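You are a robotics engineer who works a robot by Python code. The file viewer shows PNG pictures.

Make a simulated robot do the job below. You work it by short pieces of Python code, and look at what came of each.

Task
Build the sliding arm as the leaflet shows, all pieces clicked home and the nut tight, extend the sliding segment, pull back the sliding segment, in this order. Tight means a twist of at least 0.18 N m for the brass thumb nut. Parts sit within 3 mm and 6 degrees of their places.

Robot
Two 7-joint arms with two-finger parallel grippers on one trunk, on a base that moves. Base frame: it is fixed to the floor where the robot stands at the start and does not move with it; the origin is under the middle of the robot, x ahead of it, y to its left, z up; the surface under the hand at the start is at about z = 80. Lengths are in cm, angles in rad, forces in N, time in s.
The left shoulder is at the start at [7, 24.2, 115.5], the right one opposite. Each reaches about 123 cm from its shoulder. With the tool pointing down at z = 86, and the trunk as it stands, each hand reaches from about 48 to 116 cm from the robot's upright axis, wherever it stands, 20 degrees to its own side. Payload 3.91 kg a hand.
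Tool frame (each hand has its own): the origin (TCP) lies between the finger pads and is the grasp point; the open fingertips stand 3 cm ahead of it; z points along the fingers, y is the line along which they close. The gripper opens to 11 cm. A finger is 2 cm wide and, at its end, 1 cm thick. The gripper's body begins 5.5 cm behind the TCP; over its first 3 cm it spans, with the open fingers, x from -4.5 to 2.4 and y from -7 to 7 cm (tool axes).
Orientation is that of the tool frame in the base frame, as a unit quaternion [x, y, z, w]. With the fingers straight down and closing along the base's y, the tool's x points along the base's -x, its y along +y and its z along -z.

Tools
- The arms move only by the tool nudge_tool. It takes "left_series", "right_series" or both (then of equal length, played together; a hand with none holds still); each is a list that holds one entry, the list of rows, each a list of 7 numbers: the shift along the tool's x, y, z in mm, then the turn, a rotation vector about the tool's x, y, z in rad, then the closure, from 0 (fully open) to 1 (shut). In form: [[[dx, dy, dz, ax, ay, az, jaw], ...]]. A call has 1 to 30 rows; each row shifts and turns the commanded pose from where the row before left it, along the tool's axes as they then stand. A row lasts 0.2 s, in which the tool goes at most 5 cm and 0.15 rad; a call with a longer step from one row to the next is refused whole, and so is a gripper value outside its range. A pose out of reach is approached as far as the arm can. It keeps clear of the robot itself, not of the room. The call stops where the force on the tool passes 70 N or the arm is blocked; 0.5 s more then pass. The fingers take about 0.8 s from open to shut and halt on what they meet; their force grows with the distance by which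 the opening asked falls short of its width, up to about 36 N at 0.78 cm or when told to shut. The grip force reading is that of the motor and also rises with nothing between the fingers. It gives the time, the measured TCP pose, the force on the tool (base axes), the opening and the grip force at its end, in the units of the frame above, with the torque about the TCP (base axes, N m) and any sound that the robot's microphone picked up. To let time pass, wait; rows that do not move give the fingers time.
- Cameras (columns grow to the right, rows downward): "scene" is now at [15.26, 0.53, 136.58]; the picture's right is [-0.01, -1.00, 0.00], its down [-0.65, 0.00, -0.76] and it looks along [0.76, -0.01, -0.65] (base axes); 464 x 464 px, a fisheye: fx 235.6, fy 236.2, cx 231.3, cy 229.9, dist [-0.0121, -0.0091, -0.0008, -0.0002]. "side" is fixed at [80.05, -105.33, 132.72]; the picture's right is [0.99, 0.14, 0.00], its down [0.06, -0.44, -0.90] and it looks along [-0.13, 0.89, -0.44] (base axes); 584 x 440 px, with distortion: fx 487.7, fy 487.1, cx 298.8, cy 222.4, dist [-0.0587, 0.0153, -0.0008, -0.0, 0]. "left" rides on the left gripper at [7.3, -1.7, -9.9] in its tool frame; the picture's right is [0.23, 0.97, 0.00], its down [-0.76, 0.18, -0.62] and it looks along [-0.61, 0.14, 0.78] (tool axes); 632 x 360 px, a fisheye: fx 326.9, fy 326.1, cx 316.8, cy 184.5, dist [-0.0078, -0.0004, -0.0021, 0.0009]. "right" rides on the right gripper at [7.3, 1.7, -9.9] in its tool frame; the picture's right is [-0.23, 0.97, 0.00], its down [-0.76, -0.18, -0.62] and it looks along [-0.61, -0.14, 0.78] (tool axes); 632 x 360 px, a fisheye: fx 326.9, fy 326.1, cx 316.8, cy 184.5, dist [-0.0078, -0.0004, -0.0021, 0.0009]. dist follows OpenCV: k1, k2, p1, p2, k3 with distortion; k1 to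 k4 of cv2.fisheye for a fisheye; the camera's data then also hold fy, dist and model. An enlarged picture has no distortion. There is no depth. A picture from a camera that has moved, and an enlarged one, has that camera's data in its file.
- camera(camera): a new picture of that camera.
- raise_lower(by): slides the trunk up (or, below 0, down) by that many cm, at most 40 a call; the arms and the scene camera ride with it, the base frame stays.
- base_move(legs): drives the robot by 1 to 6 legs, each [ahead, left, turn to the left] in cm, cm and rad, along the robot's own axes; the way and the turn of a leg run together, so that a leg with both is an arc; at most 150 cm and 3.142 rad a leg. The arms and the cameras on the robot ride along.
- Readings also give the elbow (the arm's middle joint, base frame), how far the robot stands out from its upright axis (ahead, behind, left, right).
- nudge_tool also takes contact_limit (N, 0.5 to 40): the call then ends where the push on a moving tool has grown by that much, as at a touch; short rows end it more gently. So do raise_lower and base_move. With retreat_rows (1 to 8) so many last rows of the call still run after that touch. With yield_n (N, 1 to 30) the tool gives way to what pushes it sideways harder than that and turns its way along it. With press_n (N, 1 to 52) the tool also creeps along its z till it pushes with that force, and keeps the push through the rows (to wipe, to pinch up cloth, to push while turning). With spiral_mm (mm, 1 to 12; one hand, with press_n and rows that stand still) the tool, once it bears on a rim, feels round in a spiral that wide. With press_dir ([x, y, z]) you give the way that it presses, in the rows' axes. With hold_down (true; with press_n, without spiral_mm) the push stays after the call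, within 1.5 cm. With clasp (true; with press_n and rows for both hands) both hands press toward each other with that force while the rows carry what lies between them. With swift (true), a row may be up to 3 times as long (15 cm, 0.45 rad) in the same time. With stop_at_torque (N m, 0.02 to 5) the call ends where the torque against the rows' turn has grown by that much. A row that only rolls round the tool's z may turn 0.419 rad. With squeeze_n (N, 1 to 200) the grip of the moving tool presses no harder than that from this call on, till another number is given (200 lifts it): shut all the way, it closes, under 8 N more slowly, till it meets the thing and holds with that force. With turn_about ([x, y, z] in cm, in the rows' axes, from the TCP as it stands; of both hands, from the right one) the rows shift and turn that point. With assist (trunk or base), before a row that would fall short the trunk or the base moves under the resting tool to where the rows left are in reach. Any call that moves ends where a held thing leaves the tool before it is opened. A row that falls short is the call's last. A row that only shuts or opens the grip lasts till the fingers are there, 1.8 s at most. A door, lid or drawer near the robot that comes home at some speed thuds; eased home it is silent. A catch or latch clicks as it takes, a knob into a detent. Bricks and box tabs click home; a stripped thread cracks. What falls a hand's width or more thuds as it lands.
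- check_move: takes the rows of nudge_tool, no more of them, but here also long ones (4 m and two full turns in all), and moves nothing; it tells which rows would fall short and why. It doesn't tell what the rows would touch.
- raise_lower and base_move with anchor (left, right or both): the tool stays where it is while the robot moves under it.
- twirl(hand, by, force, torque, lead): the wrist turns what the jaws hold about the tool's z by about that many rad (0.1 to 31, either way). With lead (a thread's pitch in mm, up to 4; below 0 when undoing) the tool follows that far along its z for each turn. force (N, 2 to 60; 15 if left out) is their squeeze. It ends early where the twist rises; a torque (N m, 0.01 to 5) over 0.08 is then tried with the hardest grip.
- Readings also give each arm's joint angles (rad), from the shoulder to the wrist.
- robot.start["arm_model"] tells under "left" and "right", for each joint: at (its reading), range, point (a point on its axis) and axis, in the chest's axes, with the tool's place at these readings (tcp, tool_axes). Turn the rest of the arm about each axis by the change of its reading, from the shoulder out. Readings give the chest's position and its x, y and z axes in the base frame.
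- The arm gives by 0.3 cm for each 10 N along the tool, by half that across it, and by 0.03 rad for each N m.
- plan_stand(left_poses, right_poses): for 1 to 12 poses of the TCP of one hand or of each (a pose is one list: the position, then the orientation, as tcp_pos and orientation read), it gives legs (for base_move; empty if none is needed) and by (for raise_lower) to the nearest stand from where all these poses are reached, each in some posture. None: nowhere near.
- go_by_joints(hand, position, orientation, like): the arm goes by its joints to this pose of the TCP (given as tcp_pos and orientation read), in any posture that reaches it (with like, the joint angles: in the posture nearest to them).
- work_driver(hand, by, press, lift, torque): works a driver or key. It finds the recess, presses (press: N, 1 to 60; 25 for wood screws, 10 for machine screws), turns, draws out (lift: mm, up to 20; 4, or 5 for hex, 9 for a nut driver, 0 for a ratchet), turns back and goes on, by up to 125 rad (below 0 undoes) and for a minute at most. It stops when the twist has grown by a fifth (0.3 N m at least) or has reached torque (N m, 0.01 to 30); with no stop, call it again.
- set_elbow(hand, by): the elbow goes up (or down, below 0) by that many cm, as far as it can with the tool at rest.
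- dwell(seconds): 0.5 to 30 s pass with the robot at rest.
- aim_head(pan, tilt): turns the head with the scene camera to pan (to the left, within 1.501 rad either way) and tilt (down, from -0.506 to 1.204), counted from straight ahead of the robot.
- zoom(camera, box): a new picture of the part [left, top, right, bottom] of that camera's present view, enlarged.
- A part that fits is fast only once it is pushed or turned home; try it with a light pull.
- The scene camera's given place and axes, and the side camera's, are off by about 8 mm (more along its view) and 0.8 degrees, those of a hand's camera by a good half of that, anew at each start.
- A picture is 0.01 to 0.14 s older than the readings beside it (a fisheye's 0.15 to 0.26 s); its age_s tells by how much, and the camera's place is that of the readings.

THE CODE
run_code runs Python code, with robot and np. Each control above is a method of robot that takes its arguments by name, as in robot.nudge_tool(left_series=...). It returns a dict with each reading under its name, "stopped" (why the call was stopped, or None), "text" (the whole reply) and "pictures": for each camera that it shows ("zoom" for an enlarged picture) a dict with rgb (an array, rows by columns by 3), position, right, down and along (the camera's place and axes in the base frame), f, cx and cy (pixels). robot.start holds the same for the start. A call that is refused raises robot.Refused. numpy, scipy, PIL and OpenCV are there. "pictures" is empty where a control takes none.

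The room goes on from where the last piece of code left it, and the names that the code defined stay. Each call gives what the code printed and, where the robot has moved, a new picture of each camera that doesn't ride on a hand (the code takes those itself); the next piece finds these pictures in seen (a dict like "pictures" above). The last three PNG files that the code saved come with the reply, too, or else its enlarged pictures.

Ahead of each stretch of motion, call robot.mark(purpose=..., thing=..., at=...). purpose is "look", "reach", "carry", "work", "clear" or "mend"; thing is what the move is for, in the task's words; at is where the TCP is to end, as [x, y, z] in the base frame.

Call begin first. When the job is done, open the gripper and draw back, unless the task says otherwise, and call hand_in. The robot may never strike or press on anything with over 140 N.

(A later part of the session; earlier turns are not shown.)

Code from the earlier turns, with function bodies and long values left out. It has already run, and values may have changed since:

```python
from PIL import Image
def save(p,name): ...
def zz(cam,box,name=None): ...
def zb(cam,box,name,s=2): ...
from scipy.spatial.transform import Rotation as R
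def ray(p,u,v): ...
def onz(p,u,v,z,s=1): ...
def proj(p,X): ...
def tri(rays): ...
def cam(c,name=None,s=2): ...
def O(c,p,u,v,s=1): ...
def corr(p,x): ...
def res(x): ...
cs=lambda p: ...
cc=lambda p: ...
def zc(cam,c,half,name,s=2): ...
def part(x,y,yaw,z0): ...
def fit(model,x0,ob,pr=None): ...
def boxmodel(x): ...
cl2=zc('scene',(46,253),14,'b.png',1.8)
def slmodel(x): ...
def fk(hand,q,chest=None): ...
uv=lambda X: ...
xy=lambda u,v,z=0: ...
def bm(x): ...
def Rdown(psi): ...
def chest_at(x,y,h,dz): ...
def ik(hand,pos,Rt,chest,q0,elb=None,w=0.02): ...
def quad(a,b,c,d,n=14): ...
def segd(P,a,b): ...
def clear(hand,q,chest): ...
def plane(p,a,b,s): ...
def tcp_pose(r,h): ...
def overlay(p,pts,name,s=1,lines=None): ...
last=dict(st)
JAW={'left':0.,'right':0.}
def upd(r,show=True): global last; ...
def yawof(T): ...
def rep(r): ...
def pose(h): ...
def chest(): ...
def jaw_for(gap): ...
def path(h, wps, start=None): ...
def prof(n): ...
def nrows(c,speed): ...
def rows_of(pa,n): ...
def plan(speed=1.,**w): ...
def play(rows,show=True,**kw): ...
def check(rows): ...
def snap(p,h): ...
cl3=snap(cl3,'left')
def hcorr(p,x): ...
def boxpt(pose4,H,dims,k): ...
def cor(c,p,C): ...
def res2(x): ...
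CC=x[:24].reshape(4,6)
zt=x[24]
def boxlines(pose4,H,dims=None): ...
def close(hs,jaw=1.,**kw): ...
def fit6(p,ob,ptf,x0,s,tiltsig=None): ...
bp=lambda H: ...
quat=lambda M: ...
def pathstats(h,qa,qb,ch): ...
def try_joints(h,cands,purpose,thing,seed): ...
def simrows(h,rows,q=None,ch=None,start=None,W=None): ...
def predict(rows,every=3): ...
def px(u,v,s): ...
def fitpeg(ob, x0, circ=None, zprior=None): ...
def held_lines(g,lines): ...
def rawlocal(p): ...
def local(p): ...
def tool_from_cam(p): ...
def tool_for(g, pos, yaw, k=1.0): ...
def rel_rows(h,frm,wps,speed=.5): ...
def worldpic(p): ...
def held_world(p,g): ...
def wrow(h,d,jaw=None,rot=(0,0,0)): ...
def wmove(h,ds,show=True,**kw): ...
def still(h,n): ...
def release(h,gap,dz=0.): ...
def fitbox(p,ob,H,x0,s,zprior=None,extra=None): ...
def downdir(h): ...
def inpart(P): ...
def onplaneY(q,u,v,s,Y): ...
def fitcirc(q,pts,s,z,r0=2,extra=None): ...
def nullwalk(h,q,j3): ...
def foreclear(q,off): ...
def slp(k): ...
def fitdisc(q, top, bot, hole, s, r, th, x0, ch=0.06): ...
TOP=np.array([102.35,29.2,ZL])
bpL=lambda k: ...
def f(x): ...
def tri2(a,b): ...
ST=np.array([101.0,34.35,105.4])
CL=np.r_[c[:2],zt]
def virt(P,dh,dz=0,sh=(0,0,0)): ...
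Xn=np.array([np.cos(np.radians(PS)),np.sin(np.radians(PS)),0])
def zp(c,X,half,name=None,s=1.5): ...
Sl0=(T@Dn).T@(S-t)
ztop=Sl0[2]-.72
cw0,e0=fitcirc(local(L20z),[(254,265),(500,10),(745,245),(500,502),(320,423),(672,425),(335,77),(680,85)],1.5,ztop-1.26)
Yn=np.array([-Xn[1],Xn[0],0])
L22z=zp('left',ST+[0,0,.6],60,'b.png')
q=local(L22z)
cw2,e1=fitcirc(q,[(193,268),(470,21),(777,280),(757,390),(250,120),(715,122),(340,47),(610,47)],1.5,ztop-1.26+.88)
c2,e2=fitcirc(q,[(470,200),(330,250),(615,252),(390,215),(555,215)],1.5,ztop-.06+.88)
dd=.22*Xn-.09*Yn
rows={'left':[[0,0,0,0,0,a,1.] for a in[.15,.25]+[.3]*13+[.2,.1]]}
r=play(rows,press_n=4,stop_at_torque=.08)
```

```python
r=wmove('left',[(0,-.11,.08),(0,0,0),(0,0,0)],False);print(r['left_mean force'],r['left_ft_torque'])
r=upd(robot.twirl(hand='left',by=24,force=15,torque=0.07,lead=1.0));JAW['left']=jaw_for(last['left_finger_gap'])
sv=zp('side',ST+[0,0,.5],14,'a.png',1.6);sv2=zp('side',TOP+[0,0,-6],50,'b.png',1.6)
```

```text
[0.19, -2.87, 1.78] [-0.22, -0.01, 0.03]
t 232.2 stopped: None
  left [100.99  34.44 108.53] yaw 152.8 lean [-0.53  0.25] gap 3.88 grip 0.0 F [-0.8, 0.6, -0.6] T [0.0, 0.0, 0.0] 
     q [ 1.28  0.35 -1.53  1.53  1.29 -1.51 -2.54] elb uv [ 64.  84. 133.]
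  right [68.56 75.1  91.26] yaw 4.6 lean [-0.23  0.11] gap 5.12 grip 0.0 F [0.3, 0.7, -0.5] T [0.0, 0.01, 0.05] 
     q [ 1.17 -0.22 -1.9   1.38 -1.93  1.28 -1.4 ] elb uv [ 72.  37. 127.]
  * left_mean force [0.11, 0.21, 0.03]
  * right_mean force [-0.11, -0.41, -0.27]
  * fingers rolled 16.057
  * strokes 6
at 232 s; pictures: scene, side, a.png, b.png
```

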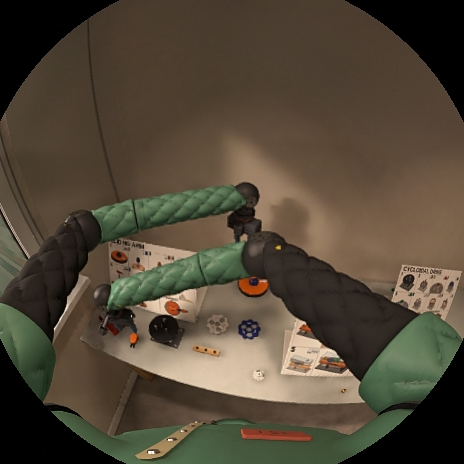

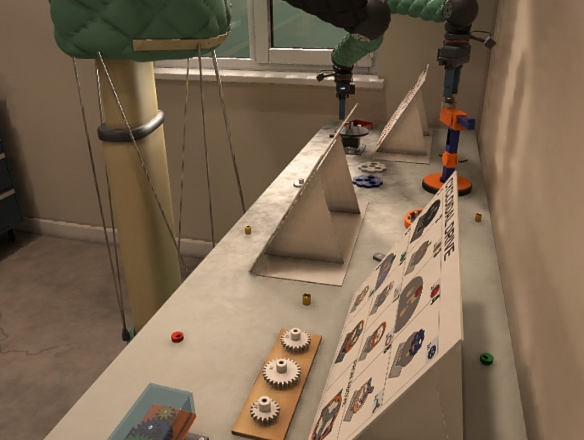

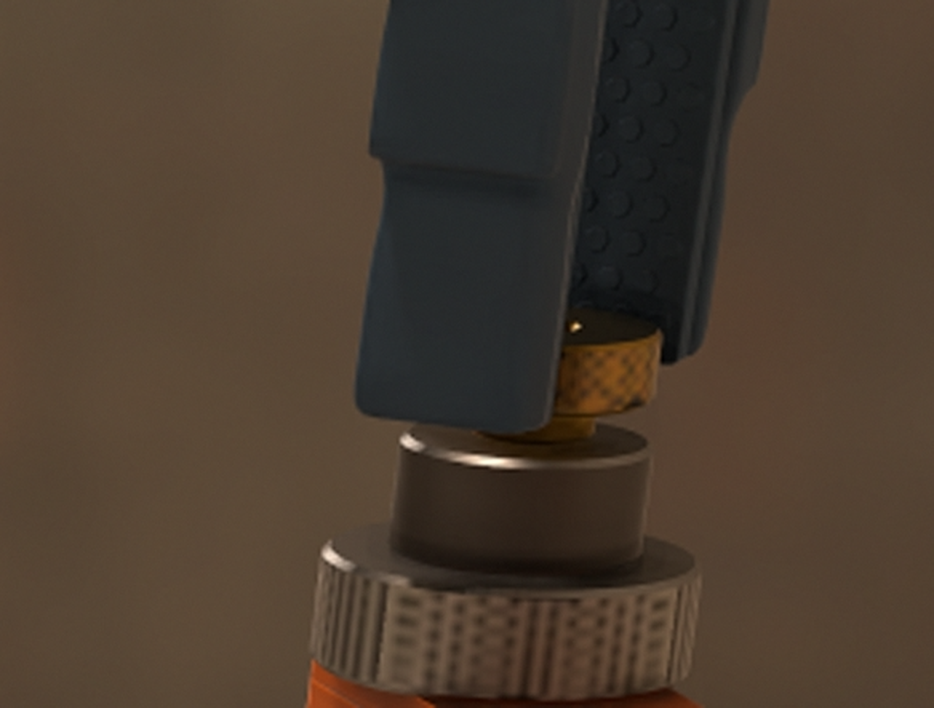

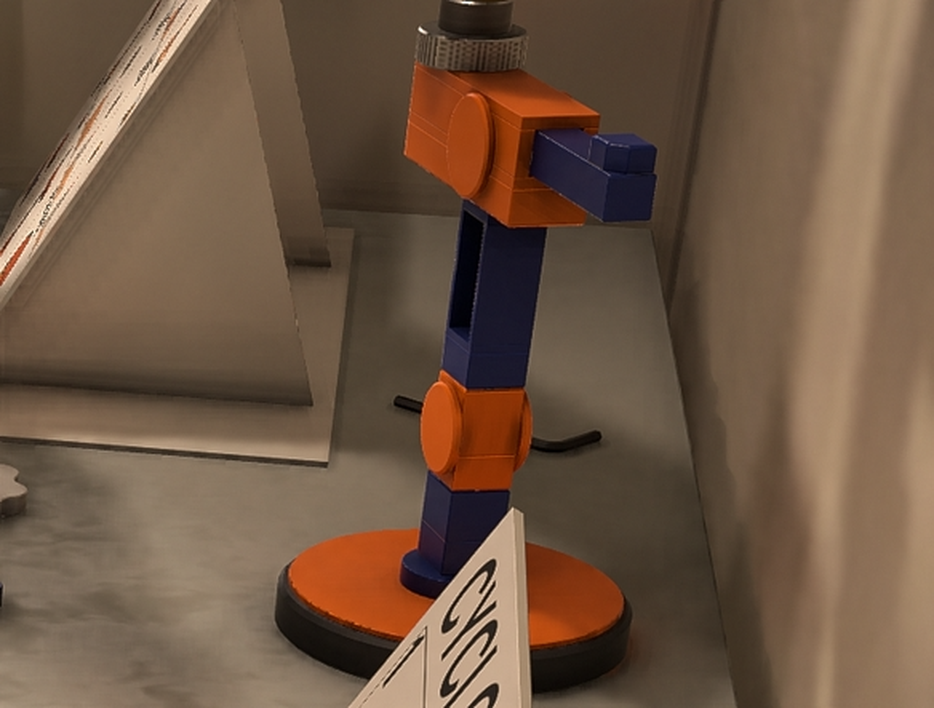

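```python
r=upd(robot.twirl(hand='left',by=9,force=15,torque=0.07,lead=1.0));JAW['left']=jaw_for(last['left_finger_gap'])
sv=zp('side',ST+[0,0,.5],14,'a.png',1.6);sv3=zp('side',TOP+[0,0,-6],50,'b.png',1.6)
```

```text
t 272.4 stopped: the twist at the wrist rose to the torque asked for
  left [101.02  34.45 108.48] yaw -116.2 lean [-0.04 -0.16] gap 3.93 grip 0.2 F [-0.3, 0.1, -1.1] T [-0.01, -0.01, -0.02] 
     q [ 1.2   0.34 -1.42  1.54  1.21 -1.57 -0.97] elb uv [ 63.  84. 129.]
  right [68.58 75.09 91.25] yaw 4.6 lean [-0.23  0.11] gap 5.12 grip 0.0 F [0.4, 1.4, 0.9] T [0.02, -0.04, -0.01] 
     q [ 1.17 -0.22 -1.9   1.38 -1.93  1.28 -1.4 ] elb uv [ 72.  37. 127.]
  * left_mean force [0.05, -0.2, 0.34]
  * right_mean force [-0.03, -0.12, -0.07]
  * fingers rolled 4.451
  * strokes 5
at 272 s; pictures: scene, side, a.png, b.png
```

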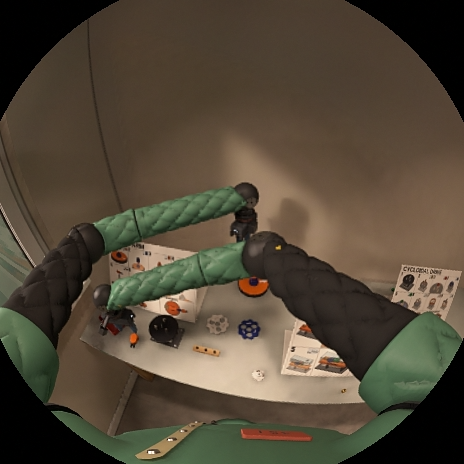

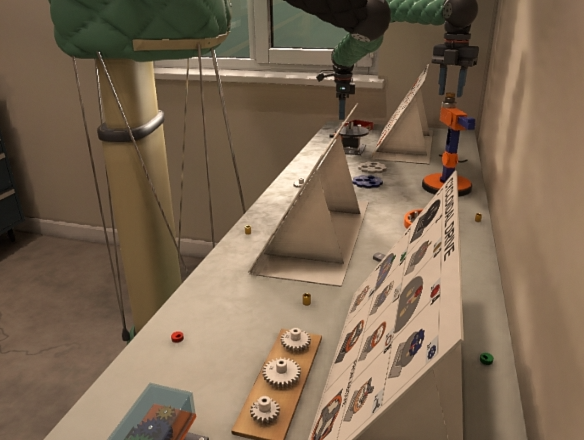

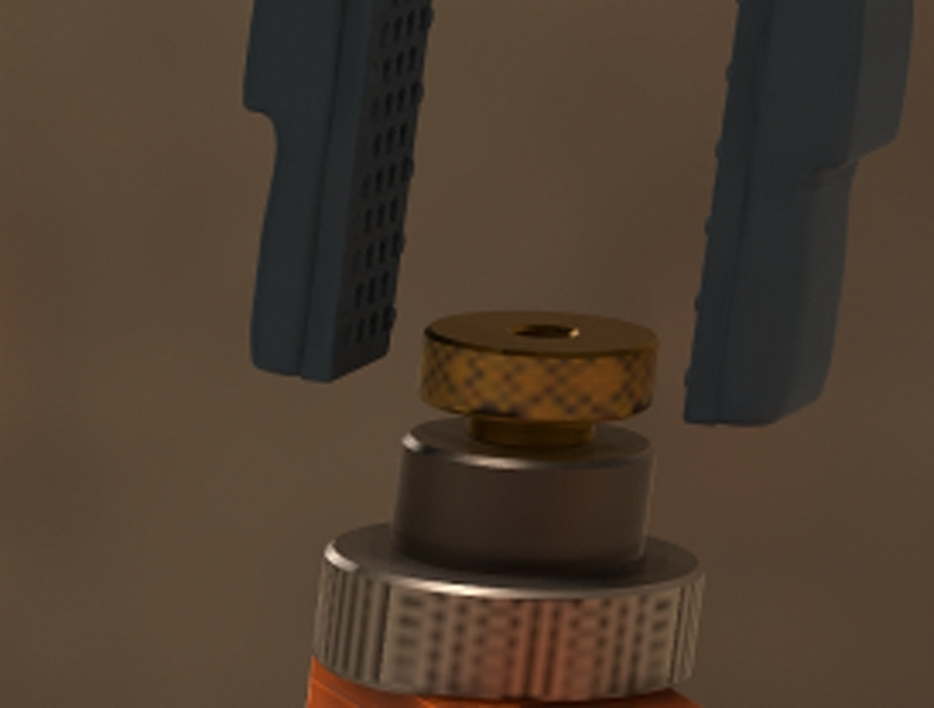

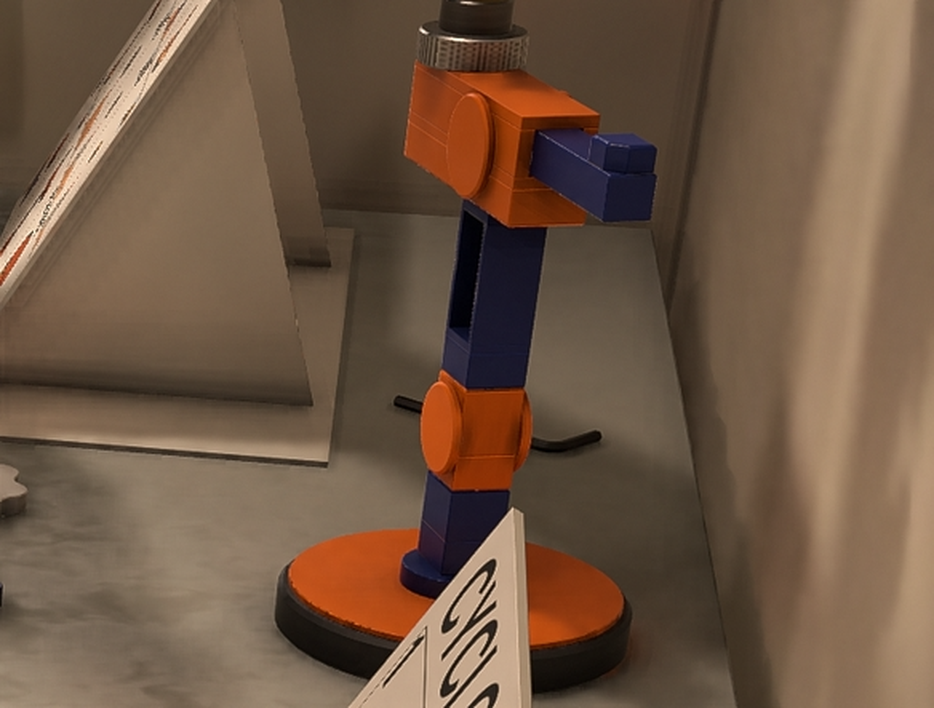

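```python
robot.mark(purpose='work',thing='brass thumb nut (tighten)',at=[101.,34.45,108.25])
r=play({'left':[wrow('left',(0,0,-.25),jaw_for(3.4)),[0,0,0,0,0,0,1.],[0,0,0,0,0,0,1.],[0,0,0,0,0,0,1.]]},squeeze_n=200)
r=play({'left':[[0,0,.005,0,0,.03,1.]]*24},stop_at_torque=.21)
print(r['text'][-400:])
sv3=zp('side',TOP+[0,0,-6],50,'b.png',1.6)
```

```text
t 273.4 stopped: None
  left [101.03  34.48 108.14] yaw -116.2 lean [-0.1  -0.06] gap 2.48 grip 36.6 F [1.3, -1.2, 2.5] T [0.01, 0.02, 0.01] 
     q [ 1.2   0.34 -1.42  1.54  1.21 -1.57 -0.97] elb uv [ 63.  84. 129.]
  right [68.57 75.1  91.25] yaw 4.6 lean [-0.23  0.11] gap 5.12 grip 0.1 F [0.3, 0.4, 0.1] T [-0.03, -0.03, -0.01] 
     q [ 1.17 -0.22 -1.9   1.38 -1.93  1.28 -1.4 ] elb uv [ 72.  37. 127.]
  * left_mean force [1.49, -0.62, 2.72]
  * right_mean force [-0.16, -0.23, 0.35]
  * left joints allow a turn about the tool's z of [1.92, -1.745]
t 279.5 stopped: stopped in row 13 (left hand): the torque grew by the amount asked; the commanded pose is now the measured one
  left [101.08  34.46 108.13] yaw -137.1 lean [ 0.3  -0.13] gap 2.48 grip 36.3 F [-0.5, 0.7, -1.2] T [-0.01, 0.05, -0.05] 
     q [ 1.22  0.35 -1.45  1.54  1.23 -1.55 -1.33] elb uv [ 63.  84. 130.]
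  right [68.58 75.09 91.26] yaw 4.6 lean [-0.23  0.11] gap 5.12 grip 0.2 F [-0.4, 0.6, 0.3] T [0.04, -0.01, 0.01] 
     q [ 1.17 -0.22 -1.9   1.38 -1.93  1.28 -1.4 ] elb uv [ 72.  37. 127.]
  * left joints allow a turn about the tool's z of [1.571, -2.094]
  * stopped in row 13 (left hand) the torque grew by the amount asked; the commanded pose is now the measured one
]
trunk travel left (down, up): [-92.2, 1.8]
robot x, y, heading: [20.54, 31.02, 0.111]
stands out: [87.2, 27.0, 47.8, 32.0]
chest position: [22.46, 31.51, 147.51]
chest axes: [[0.9942, 0.1071, -0.0108], [-0.1071, 0.9942, -0.0026], [0.0104, 0.0037, 0.9999]]
head pan, tilt: [-0.009, 0.707]
stopped in row 13 (left hand): the torque grew by the amount asked; the commanded pose is now the measured one
at 280 s; pictures: scene, side, b.png
```

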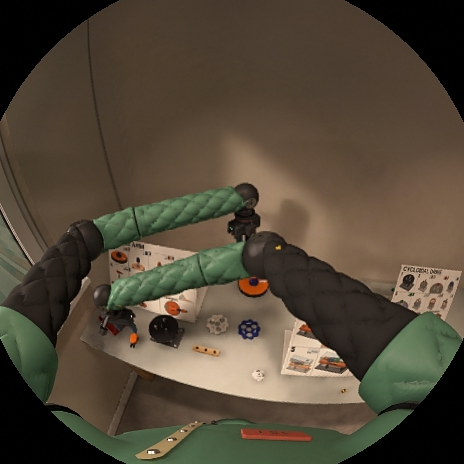

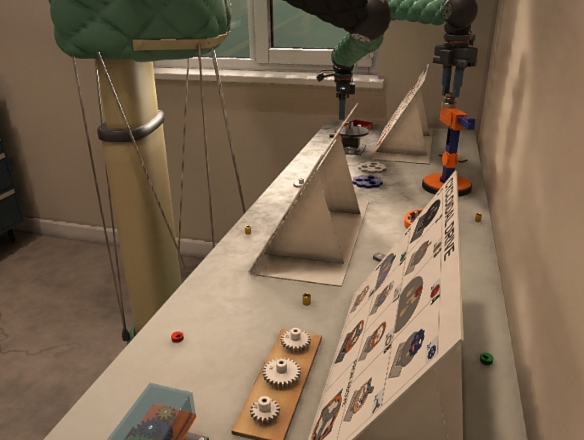

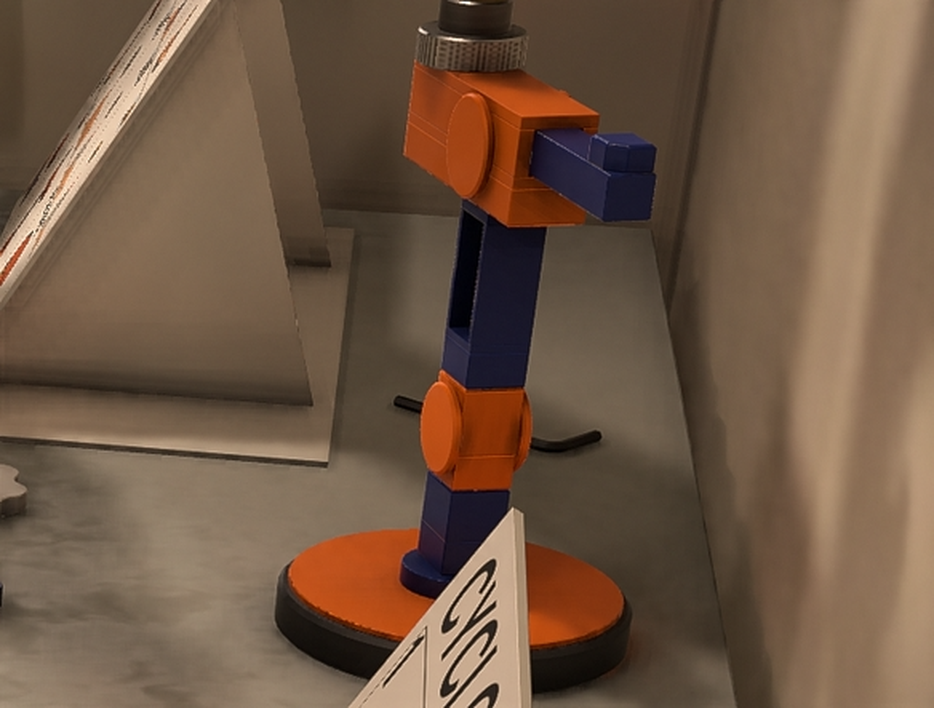

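```python
r=play({'left':[[0,0,.005,0,0,.03,1.]]*5},stop_at_torque=.34)
print([robot.camera(camera='left').get('left_ft_torque') for _ in range(3)])
sv3=zp('side',TOP+[0,0,-6],50,'b.png',1.6)
```

```text
t 281.6 stopped: None
  left [101.07  34.42 108.21] yaw -144.8 lean [ 0.4  -0.11] gap 2.48 grip 36.2 F [1.9, -1.7, -0.2] T [-0.02, -0.01, 0.2] 
     q [ 1.23  0.35 -1.46  1.54  1.23 -1.54 -1.46] elb uv [ 63.  84. 130.]
  right [68.57 75.1  91.27] yaw 4.6 lean [-0.23  0.11] gap 5.12 grip 0.0 F [-0.7, -0.3, 0.0] T [0.03, -0.02, -0.03] 
     q [ 1.17 -0.22 -1.9   1.38 -1.93  1.28 -1.4 ] elb uv [ 72.  37. 127.]
  * left joints allow a turn about the tool's z of [1.571, -2.269]
[None, None, None]
at 282 s; pictures: scene, side, b.png
```

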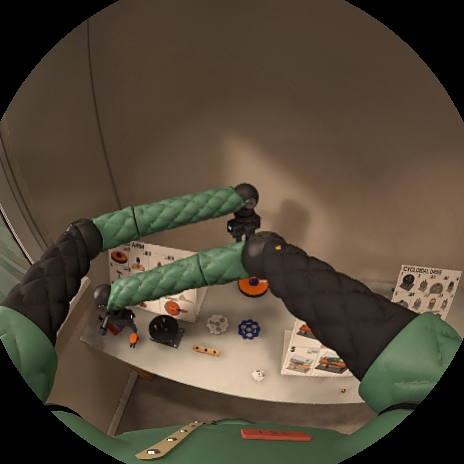

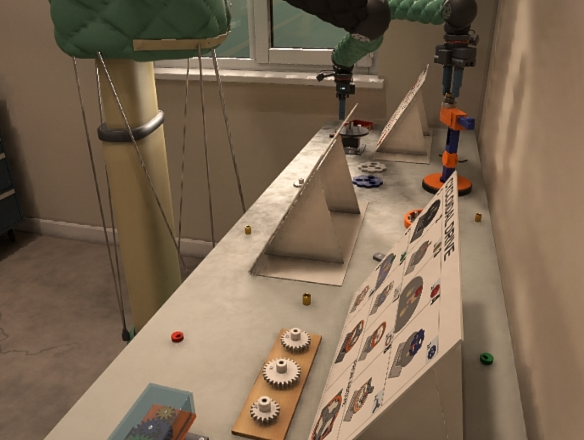

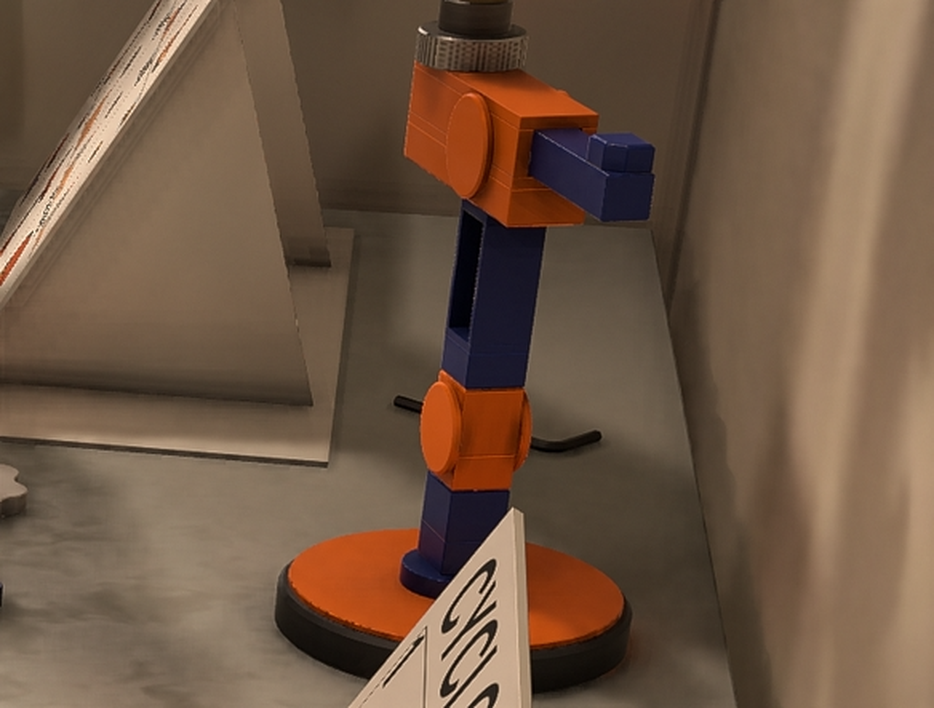

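```python
r=play({'left':[[0,0,.005,0,0,.03,1.]]*6},stop_at_torque=.2)
sv3=zp('side',TOP+[0,0,-6],50,'b.png',1.6);L25z=zp('left',ST+[0,0,.6],70,'a.png')
```

```text
t 283.2 stopped: None
  left [100.99  34.45 108.23] yaw -155.6 lean [ 0.52 -0.24] gap 2.45 grip 35.8 F [1.3, -0.1, 1.1] T [-0.01, -0.03, 0.12] 
     q [ 1.24  0.35 -1.48  1.54  1.24 -1.53 -1.64] elb uv [ 63.  84. 131.]
  right [68.57 75.1  91.26] yaw 4.6 lean [-0.23  0.11] gap 5.12 grip 0.1 F [-0.3, 0.1, -0.3] T [0.02, 0.01, 0.01] 
     q [ 1.17 -0.22 -1.9   1.38 -1.93  1.28 -1.4 ] elb uv [ 72.  37. 127.]
  * left joints allow a turn about the tool's z of [1.222, -2.443]
at 283 s; pictures: scene, side, b.png, a.png
```

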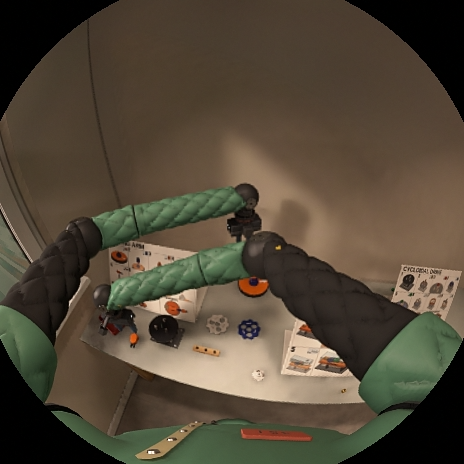

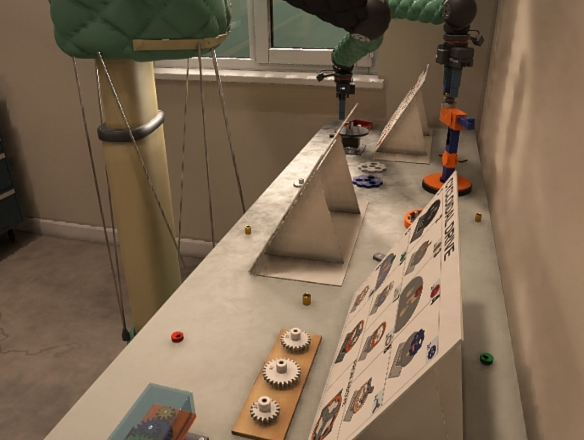

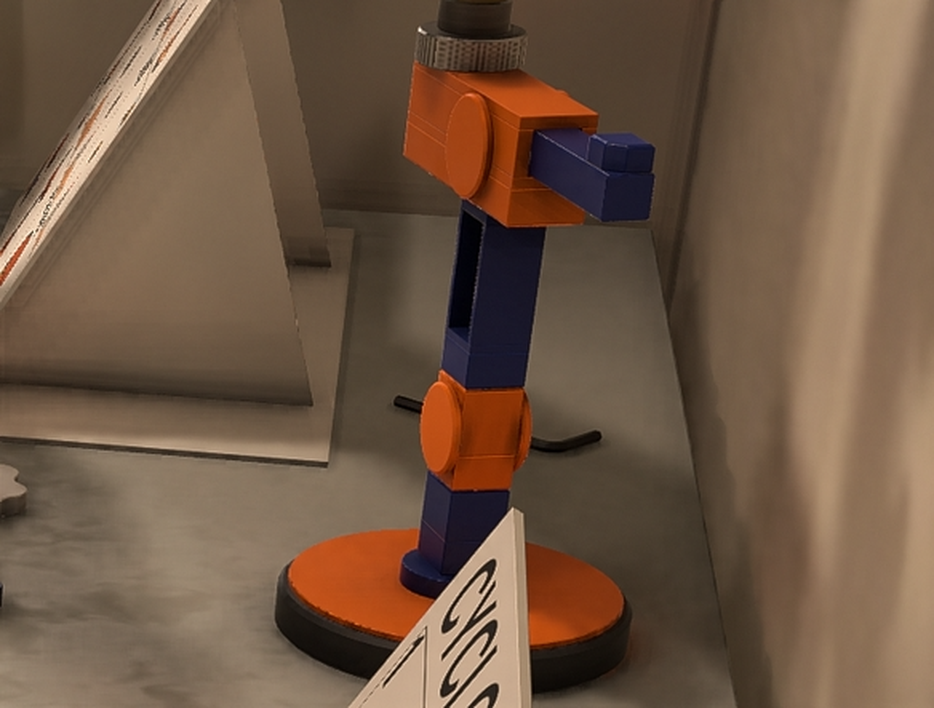

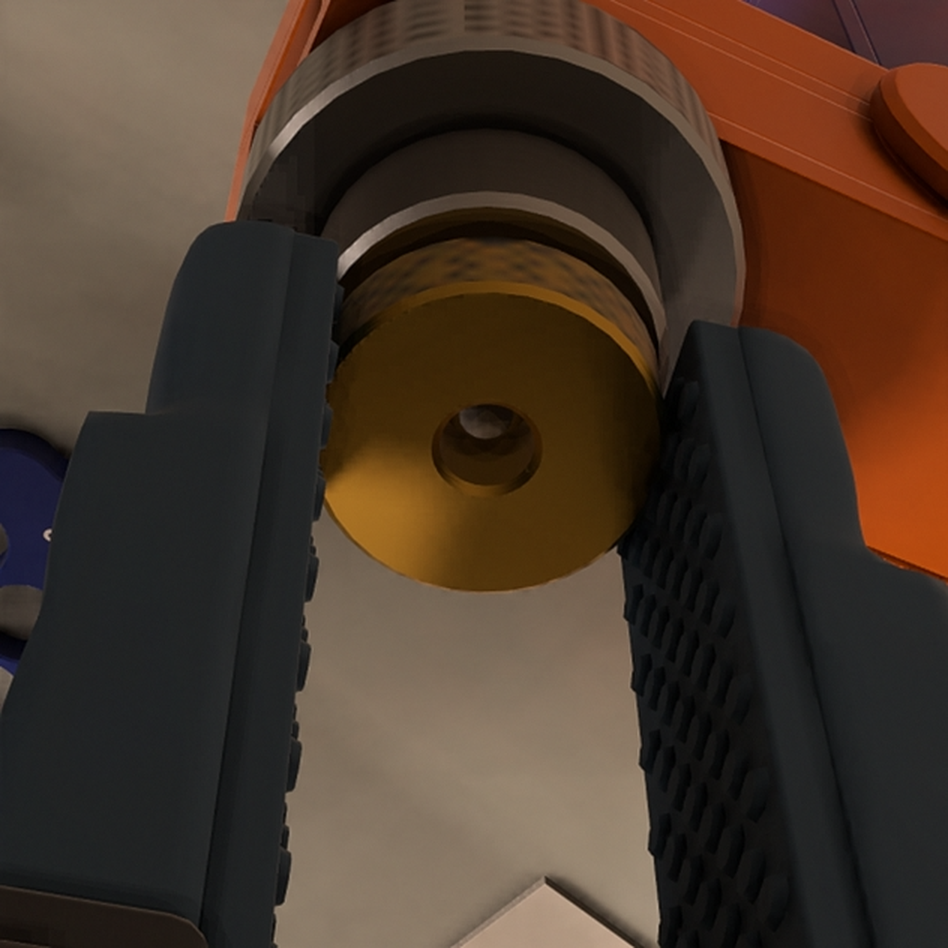

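```python
t,T=pose('left');box=[float(v) for v in np.r_[proj(L25z if False else cam('left'),t+T@[0,0,2.5])-32,proj(cam('left'),t+T@[0,0,2.5])+32]]
A0=zz('left',box)
r=play(still('left',3),False);b=r['left_ft_torque'][2];print('rest',r['left_ft_torque'])
r=play({'left':[[0,0,.003,0,0,.02,1.]]*10},stop_at_torque=float(max(.05,.25-b)))
A1=zz('left',box)
def enh(p): return np.clip((p['rgb']/255.)**.6*300,0,255).astype(np.uint8)
Image.fromarray(np.hstack([enh(A0),enh(A1)])).save('a.png')
```

```text
rest [-0.02, -0.02, 0.05]
t 287.7 stopped: stopped in row 9 (left hand): the torque grew by the amount asked; the commanded pose is now the measured one
  left [101.04  34.41 108.24] yaw -163.6 lean [ 0.13 -0.1 ] gap 2.45 grip 36.1 F [-0.4, -1.2, 0.7] T [-0.06, 0.04, -0.14] 
     q [ 1.24  0.35 -1.49  1.54  1.25 -1.52 -1.78] elb uv [ 63.  84. 131.]
  right [68.55 75.11 91.26] yaw 4.6 lean [-0.23  0.11] gap 5.12 grip 0.1 F [-1.2, 0.3, -0.1] T [0.01, -0.02, 0.0] 
     q [ 1.17 -0.22 -1.9   1.38 -1.93  1.28 -1.4 ] elb uv [ 72.  37. 127.]
  * left joints allow a turn about the tool's z of [1.222, -2.443]
  * stopped in row 9 (left hand) the torque grew by the amount asked; the commanded pose is now the measured one
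at 288 s; pictures: scene, side, a.png
```

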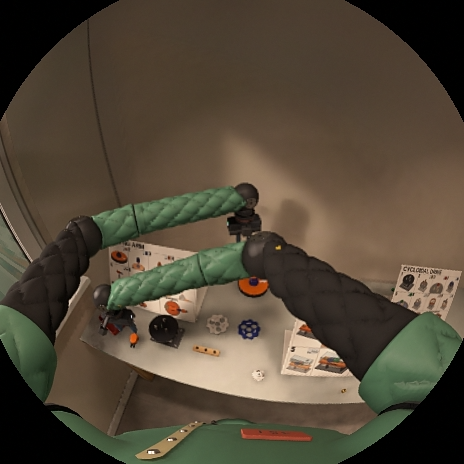

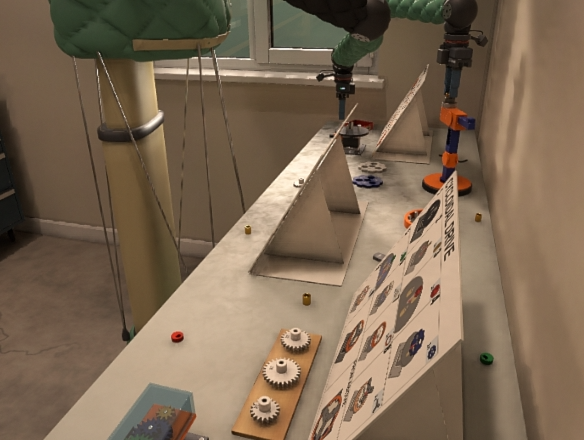

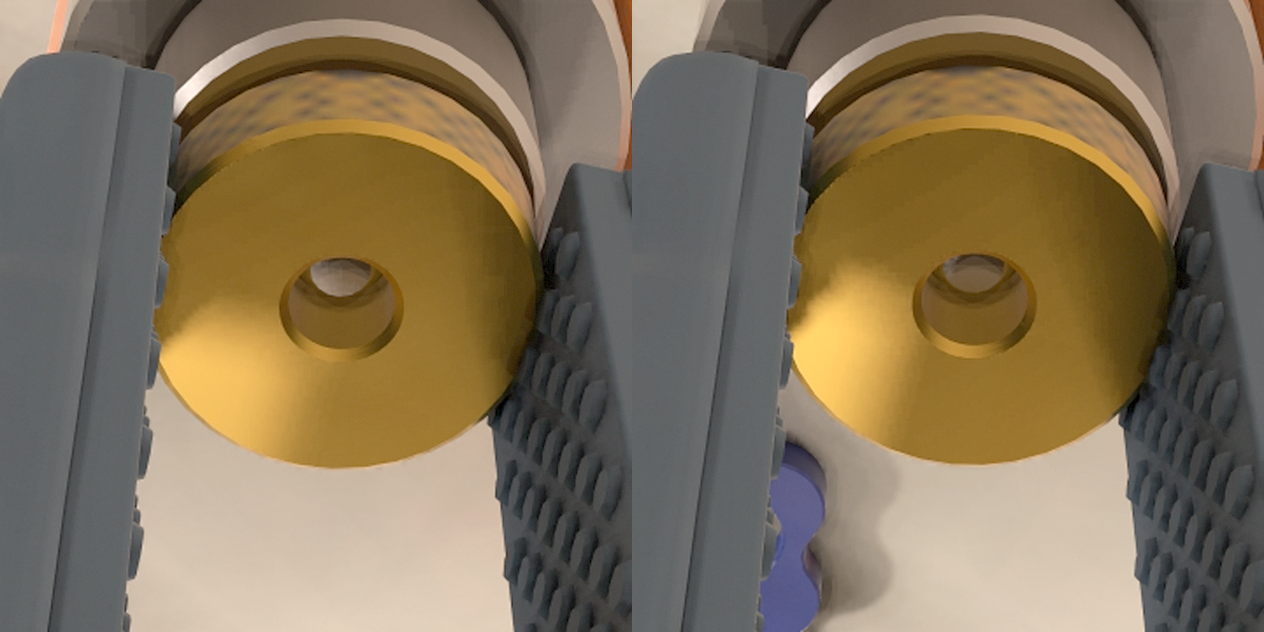

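```python
r=upd(robot.twirl(hand='left',by=.5,force=36,torque=0.27,lead=1.0));JAW['left']=jaw_for(last['left_finger_gap'])
sv3=zp('side',TOP+[0,0,-6],50,'b.png',1.6);sv=zp('side',ST+[0,0,.5],14,'a.png',1.6)
```

```text
t 298.8 stopped: the twist at the wrist rose to the torque asked for
  left [101.    34.4  108.28] yaw 175.6 lean [ 0.32 -0.59] gap 3.84 grip 0.0 F [0.5, -0.2, 0.1] T [-0.01, -0.01, 0.01] 
     q [ 1.26  0.35 -1.5   1.54  1.26 -1.51 -2.14] elb uv [ 63.  84. 132.]
  right [68.57 75.09 91.26] yaw 4.6 lean [-0.23  0.11] gap 5.12 grip 0.1 F [0.3, -0.1, -0.5] T [-0.02, 0.0, -0.02] 
     q [ 1.17 -0.22 -1.9   1.38 -1.93  1.28 -1.4 ] elb uv [ 72.  37. 127.]
  * left_mean force [-0.15, -0.05, -0.29]
  * right_mean force [0.01, 0.13, -0.18]
  * fingers rolled 0.279
  * strokes 2
at 299 s; pictures: scene, side, b.png, a.png
```

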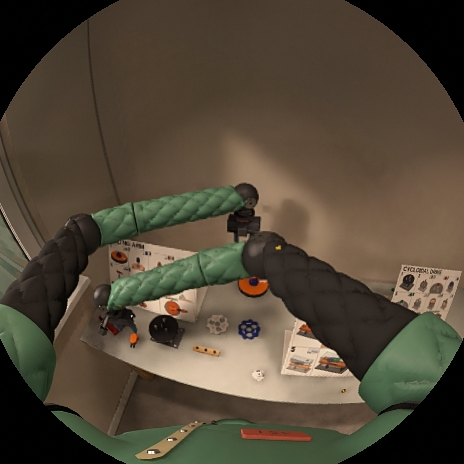

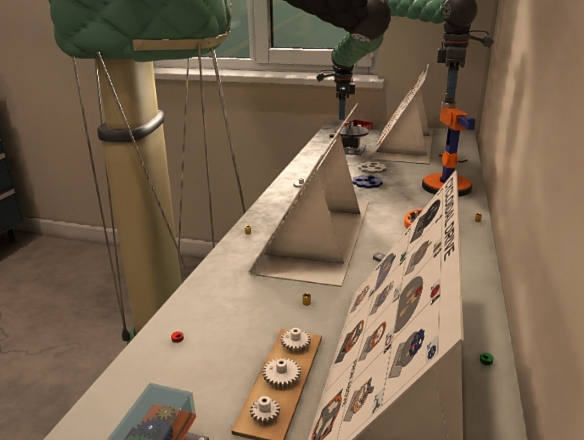

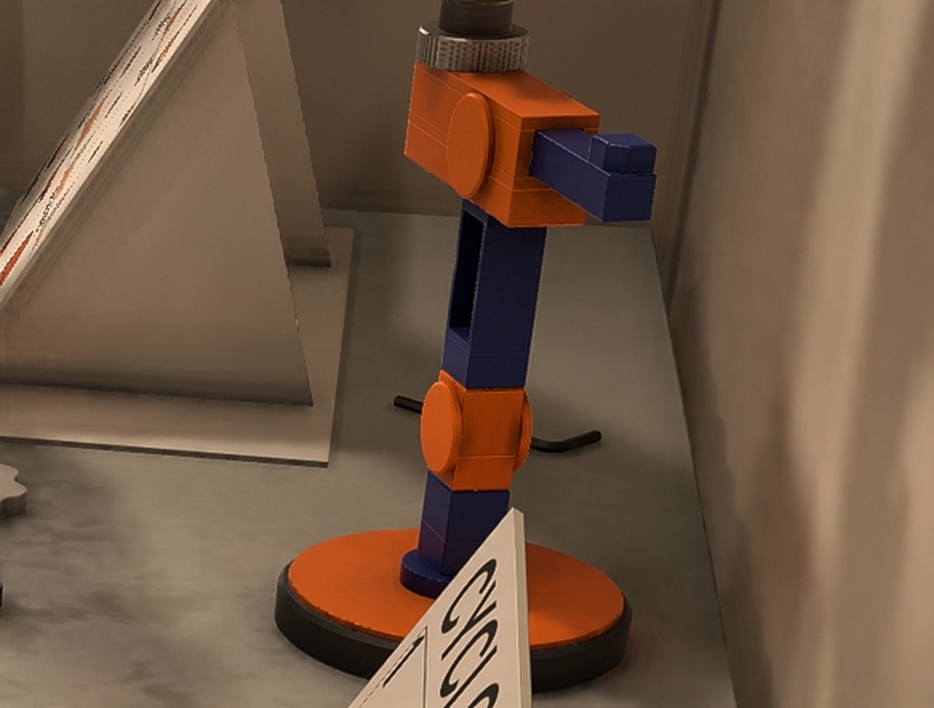

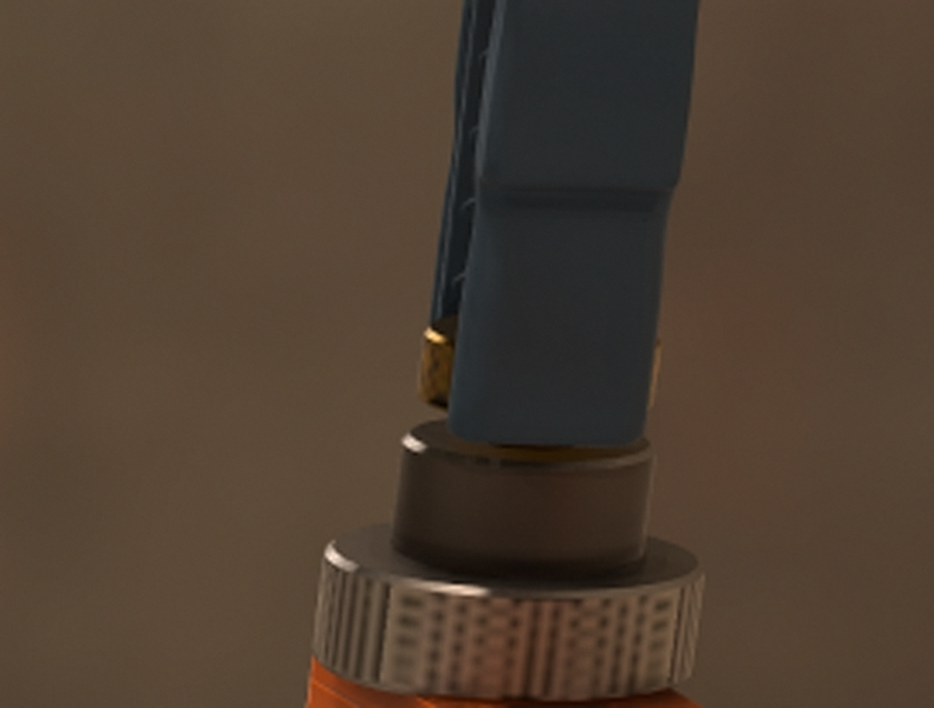

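```python
R20z=zp('right',CL+[-1.2,0,1.5],62,'b.png');Q=worldpic(R20z);print(tool_from_cam(R20z)[0])
Qa=cor('left',cl3,CC)
for a,b in[((508,886),(520,818)),((593,887),(595,812)),((379,242),(607,368)),((513,208),(712,382))]:
    print(tri([ray(Q,*px(*a,1.5)),ray(Qa,*px(*b,1.8))]))
```

```text
[68.86 75.04 91.28]
(array([69.71, 74.68, 83.04]), [0.29, 0.29])
(array([69.89, 75.56, 82.68]), [0.43, 0.43])
(array([64.52, 74.26, 81.27]), [0.09, 0.09])
(array([64.45, 75.45, 81.22]), [0.07, 0.07])
at 299 s; pictures: b.png
```

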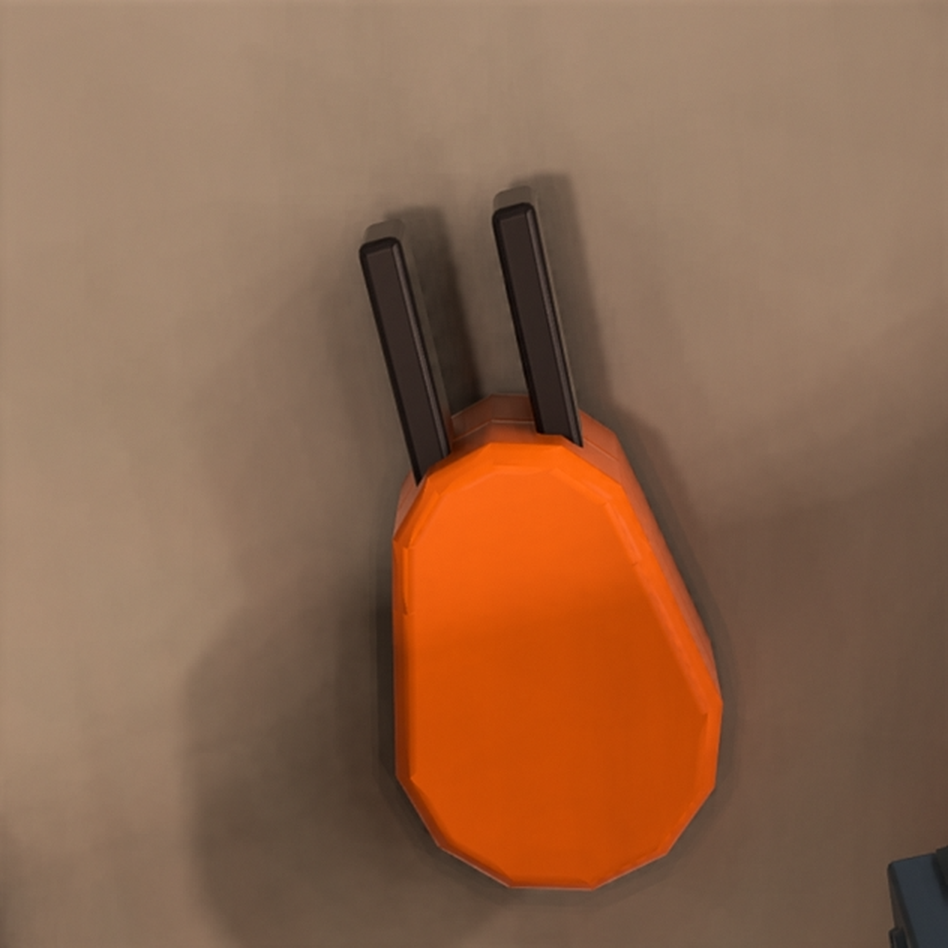

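```python
def height(q,b,tp_,s,z0):
    P0=onz(q,*b,z0,s);o,d=ray(q,*px(*tp_,s));k=((P0-o)[:2]@d[:2])/(d[:2]@d[:2]);P=o+k*d;return P[2]-z0,np.linalg.norm(P[:2]-P0[:2])
print(height(Q,(497,393),(487,443),1.5,zt),height(Q,(615,433),(622,485),1.5,zt))
Qb=cor('scene',cl2,CC);print(height(Qb,(582,349),(531,287),1.8,zt),height(Qa,(398,597),(415,715),1.8,zt),height(Qa,(496,450),(517,556),1.8,zt))
HC=1.95
V_=np.array([onz(Q,u,v,zt+HC,1.5) for u,v in[(396,777),(436,847),(509,888),(594,889),(667,854),(714,788),(722,703),(392,541),(423,481),(487,443),(560,436),(622,485)]])
Jw=np.array([onz(Q,u,v,zt+1.5,1.5) for u,v in[(379,246),(513,212),(431,468),(559,440)]])
c,e=fitcirc(Q,[(396,777),(436,847),(509,888),(594,889),(667,854),(714,788),(722,703)],1.5,zt+HC);print(c,e)
dj=(Jw[0]+Jw[1]-Jw[2]-Jw[3]);m=(Jw[0]+Jw[1])/2
print('yaw jaws',np.degrees(np.arctan2(dj[1],dj[0])),'tips',np.degrees(np.arctan2(m[1]-c[1],m[0]-c[0])))
CY=np.degrees(np.arctan2(m[1]-c[1],m[0]-c[0]));Rc=R.from_euler('z',np.radians(CY)).as_matrix();CL=np.r_[c[:2],zt]
print((V_-CL)@Rc);print((Jw-CL)@Rc)
```

```text
(np.float64(1.7616708264825007), np.float64(0.07322273400246004)) (np.float64(1.7350341423732658), np.float64(0.001543720213410633))
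(np.float64(2.0782363961492223), np.float64(0.08546897381624506)) (np.float64(1.9940942690913204), np.float64(0.011157773149739442)) (np.float64(1.8254601332385505), np.float64(0.011278729950186462))
[68.95 75.14  1.62] 0.01
yaw jaws -176.18918364490543 tips -175.82436682105458
[[-0.01  1.62  1.95]
 [-0.81  1.42  1.95]
 [-1.41  0.8   1.95]
 [-1.61 -0.04  1.95]
 [-1.4  -0.83  1.95]
 [-0.82 -1.41  1.95]
 [ 0.01 -1.62  1.95]
 [ 2.18  1.07  1.95]
 [ 2.62  0.66  1.95]
 [ 2.81  0.03  1.95]
 [ 2.73 -0.62  1.95]
 [ 2.2  -1.07  1.95]]
[[ 4.47  0.59  1.5 ]
 [ 4.47 -0.59  1.5 ]
 [ 2.6   0.61  1.5 ]
 [ 2.58 -0.58  1.5 ]]
at 299 s; pictures: none, as the robot has not moved
```

```python
tpc=np.array([68.98,75.14,83.65]);tl=pose('left')[0]
pas={'left':path('left',[(tl+[0,0,.05],-150,jaw_for(5.8)),(np.array([tl[0],tl[1],105.55]),-77,None)]),'right':path('right',[(tpc+[0,0,3],184.1-180,None),(tpc,None,jaw_for(4.8))],tool_from_cam(R20z))}
rows={h:rows_of(pas[h],16)+[[0,0,0,0,0,0,pas[h][4][1][-1]]] for h in pas}
print(check(rows))
robot.mark(purpose='reach',thing='claw (left hand steadies the arm)',at=[float(v) for v in tpc])
r=play(rows)
t,T=pose('right');R21z=zp('right',t+T@[1.2,0,2],90,'a.png');t,T=pose('left');L26z=zp('left',t+T@[0,0,2.5],85,'b.png')
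```

```text
every row is in reach
t 302.4 stopped: None
  left [101.06  34.54 105.48] yaw -76.8 lean [0.19 0.43] gap 5.76 grip 0.1 F [0.6, -0.2, -0.6] T [0.01, 0.01, 0.01] 
     q [ 1.1   0.32 -1.33  1.51  1.1  -1.62 -0.33] elb uv [ 61.  82. 125.]
  right [68.65 75.08 83.58] yaw 4.0 lean [-0.11 -0.  ] gap 4.9 grip 0.0 F [-1.5, -0.2, 0.5] T [-0.02, 0.0, 0.04] 
     q [ 1.09 -0.25 -1.96  1.25 -1.97  1.2  -1.44] elb uv [ 69.  38. 122.]
  * left joints allow a turn about the tool's z of [2.618, -1.571]
  * right joints allow a turn about the tool's z of [4.189, -1.571]
at 302 s; pictures: scene, side, a.png, b.png
```

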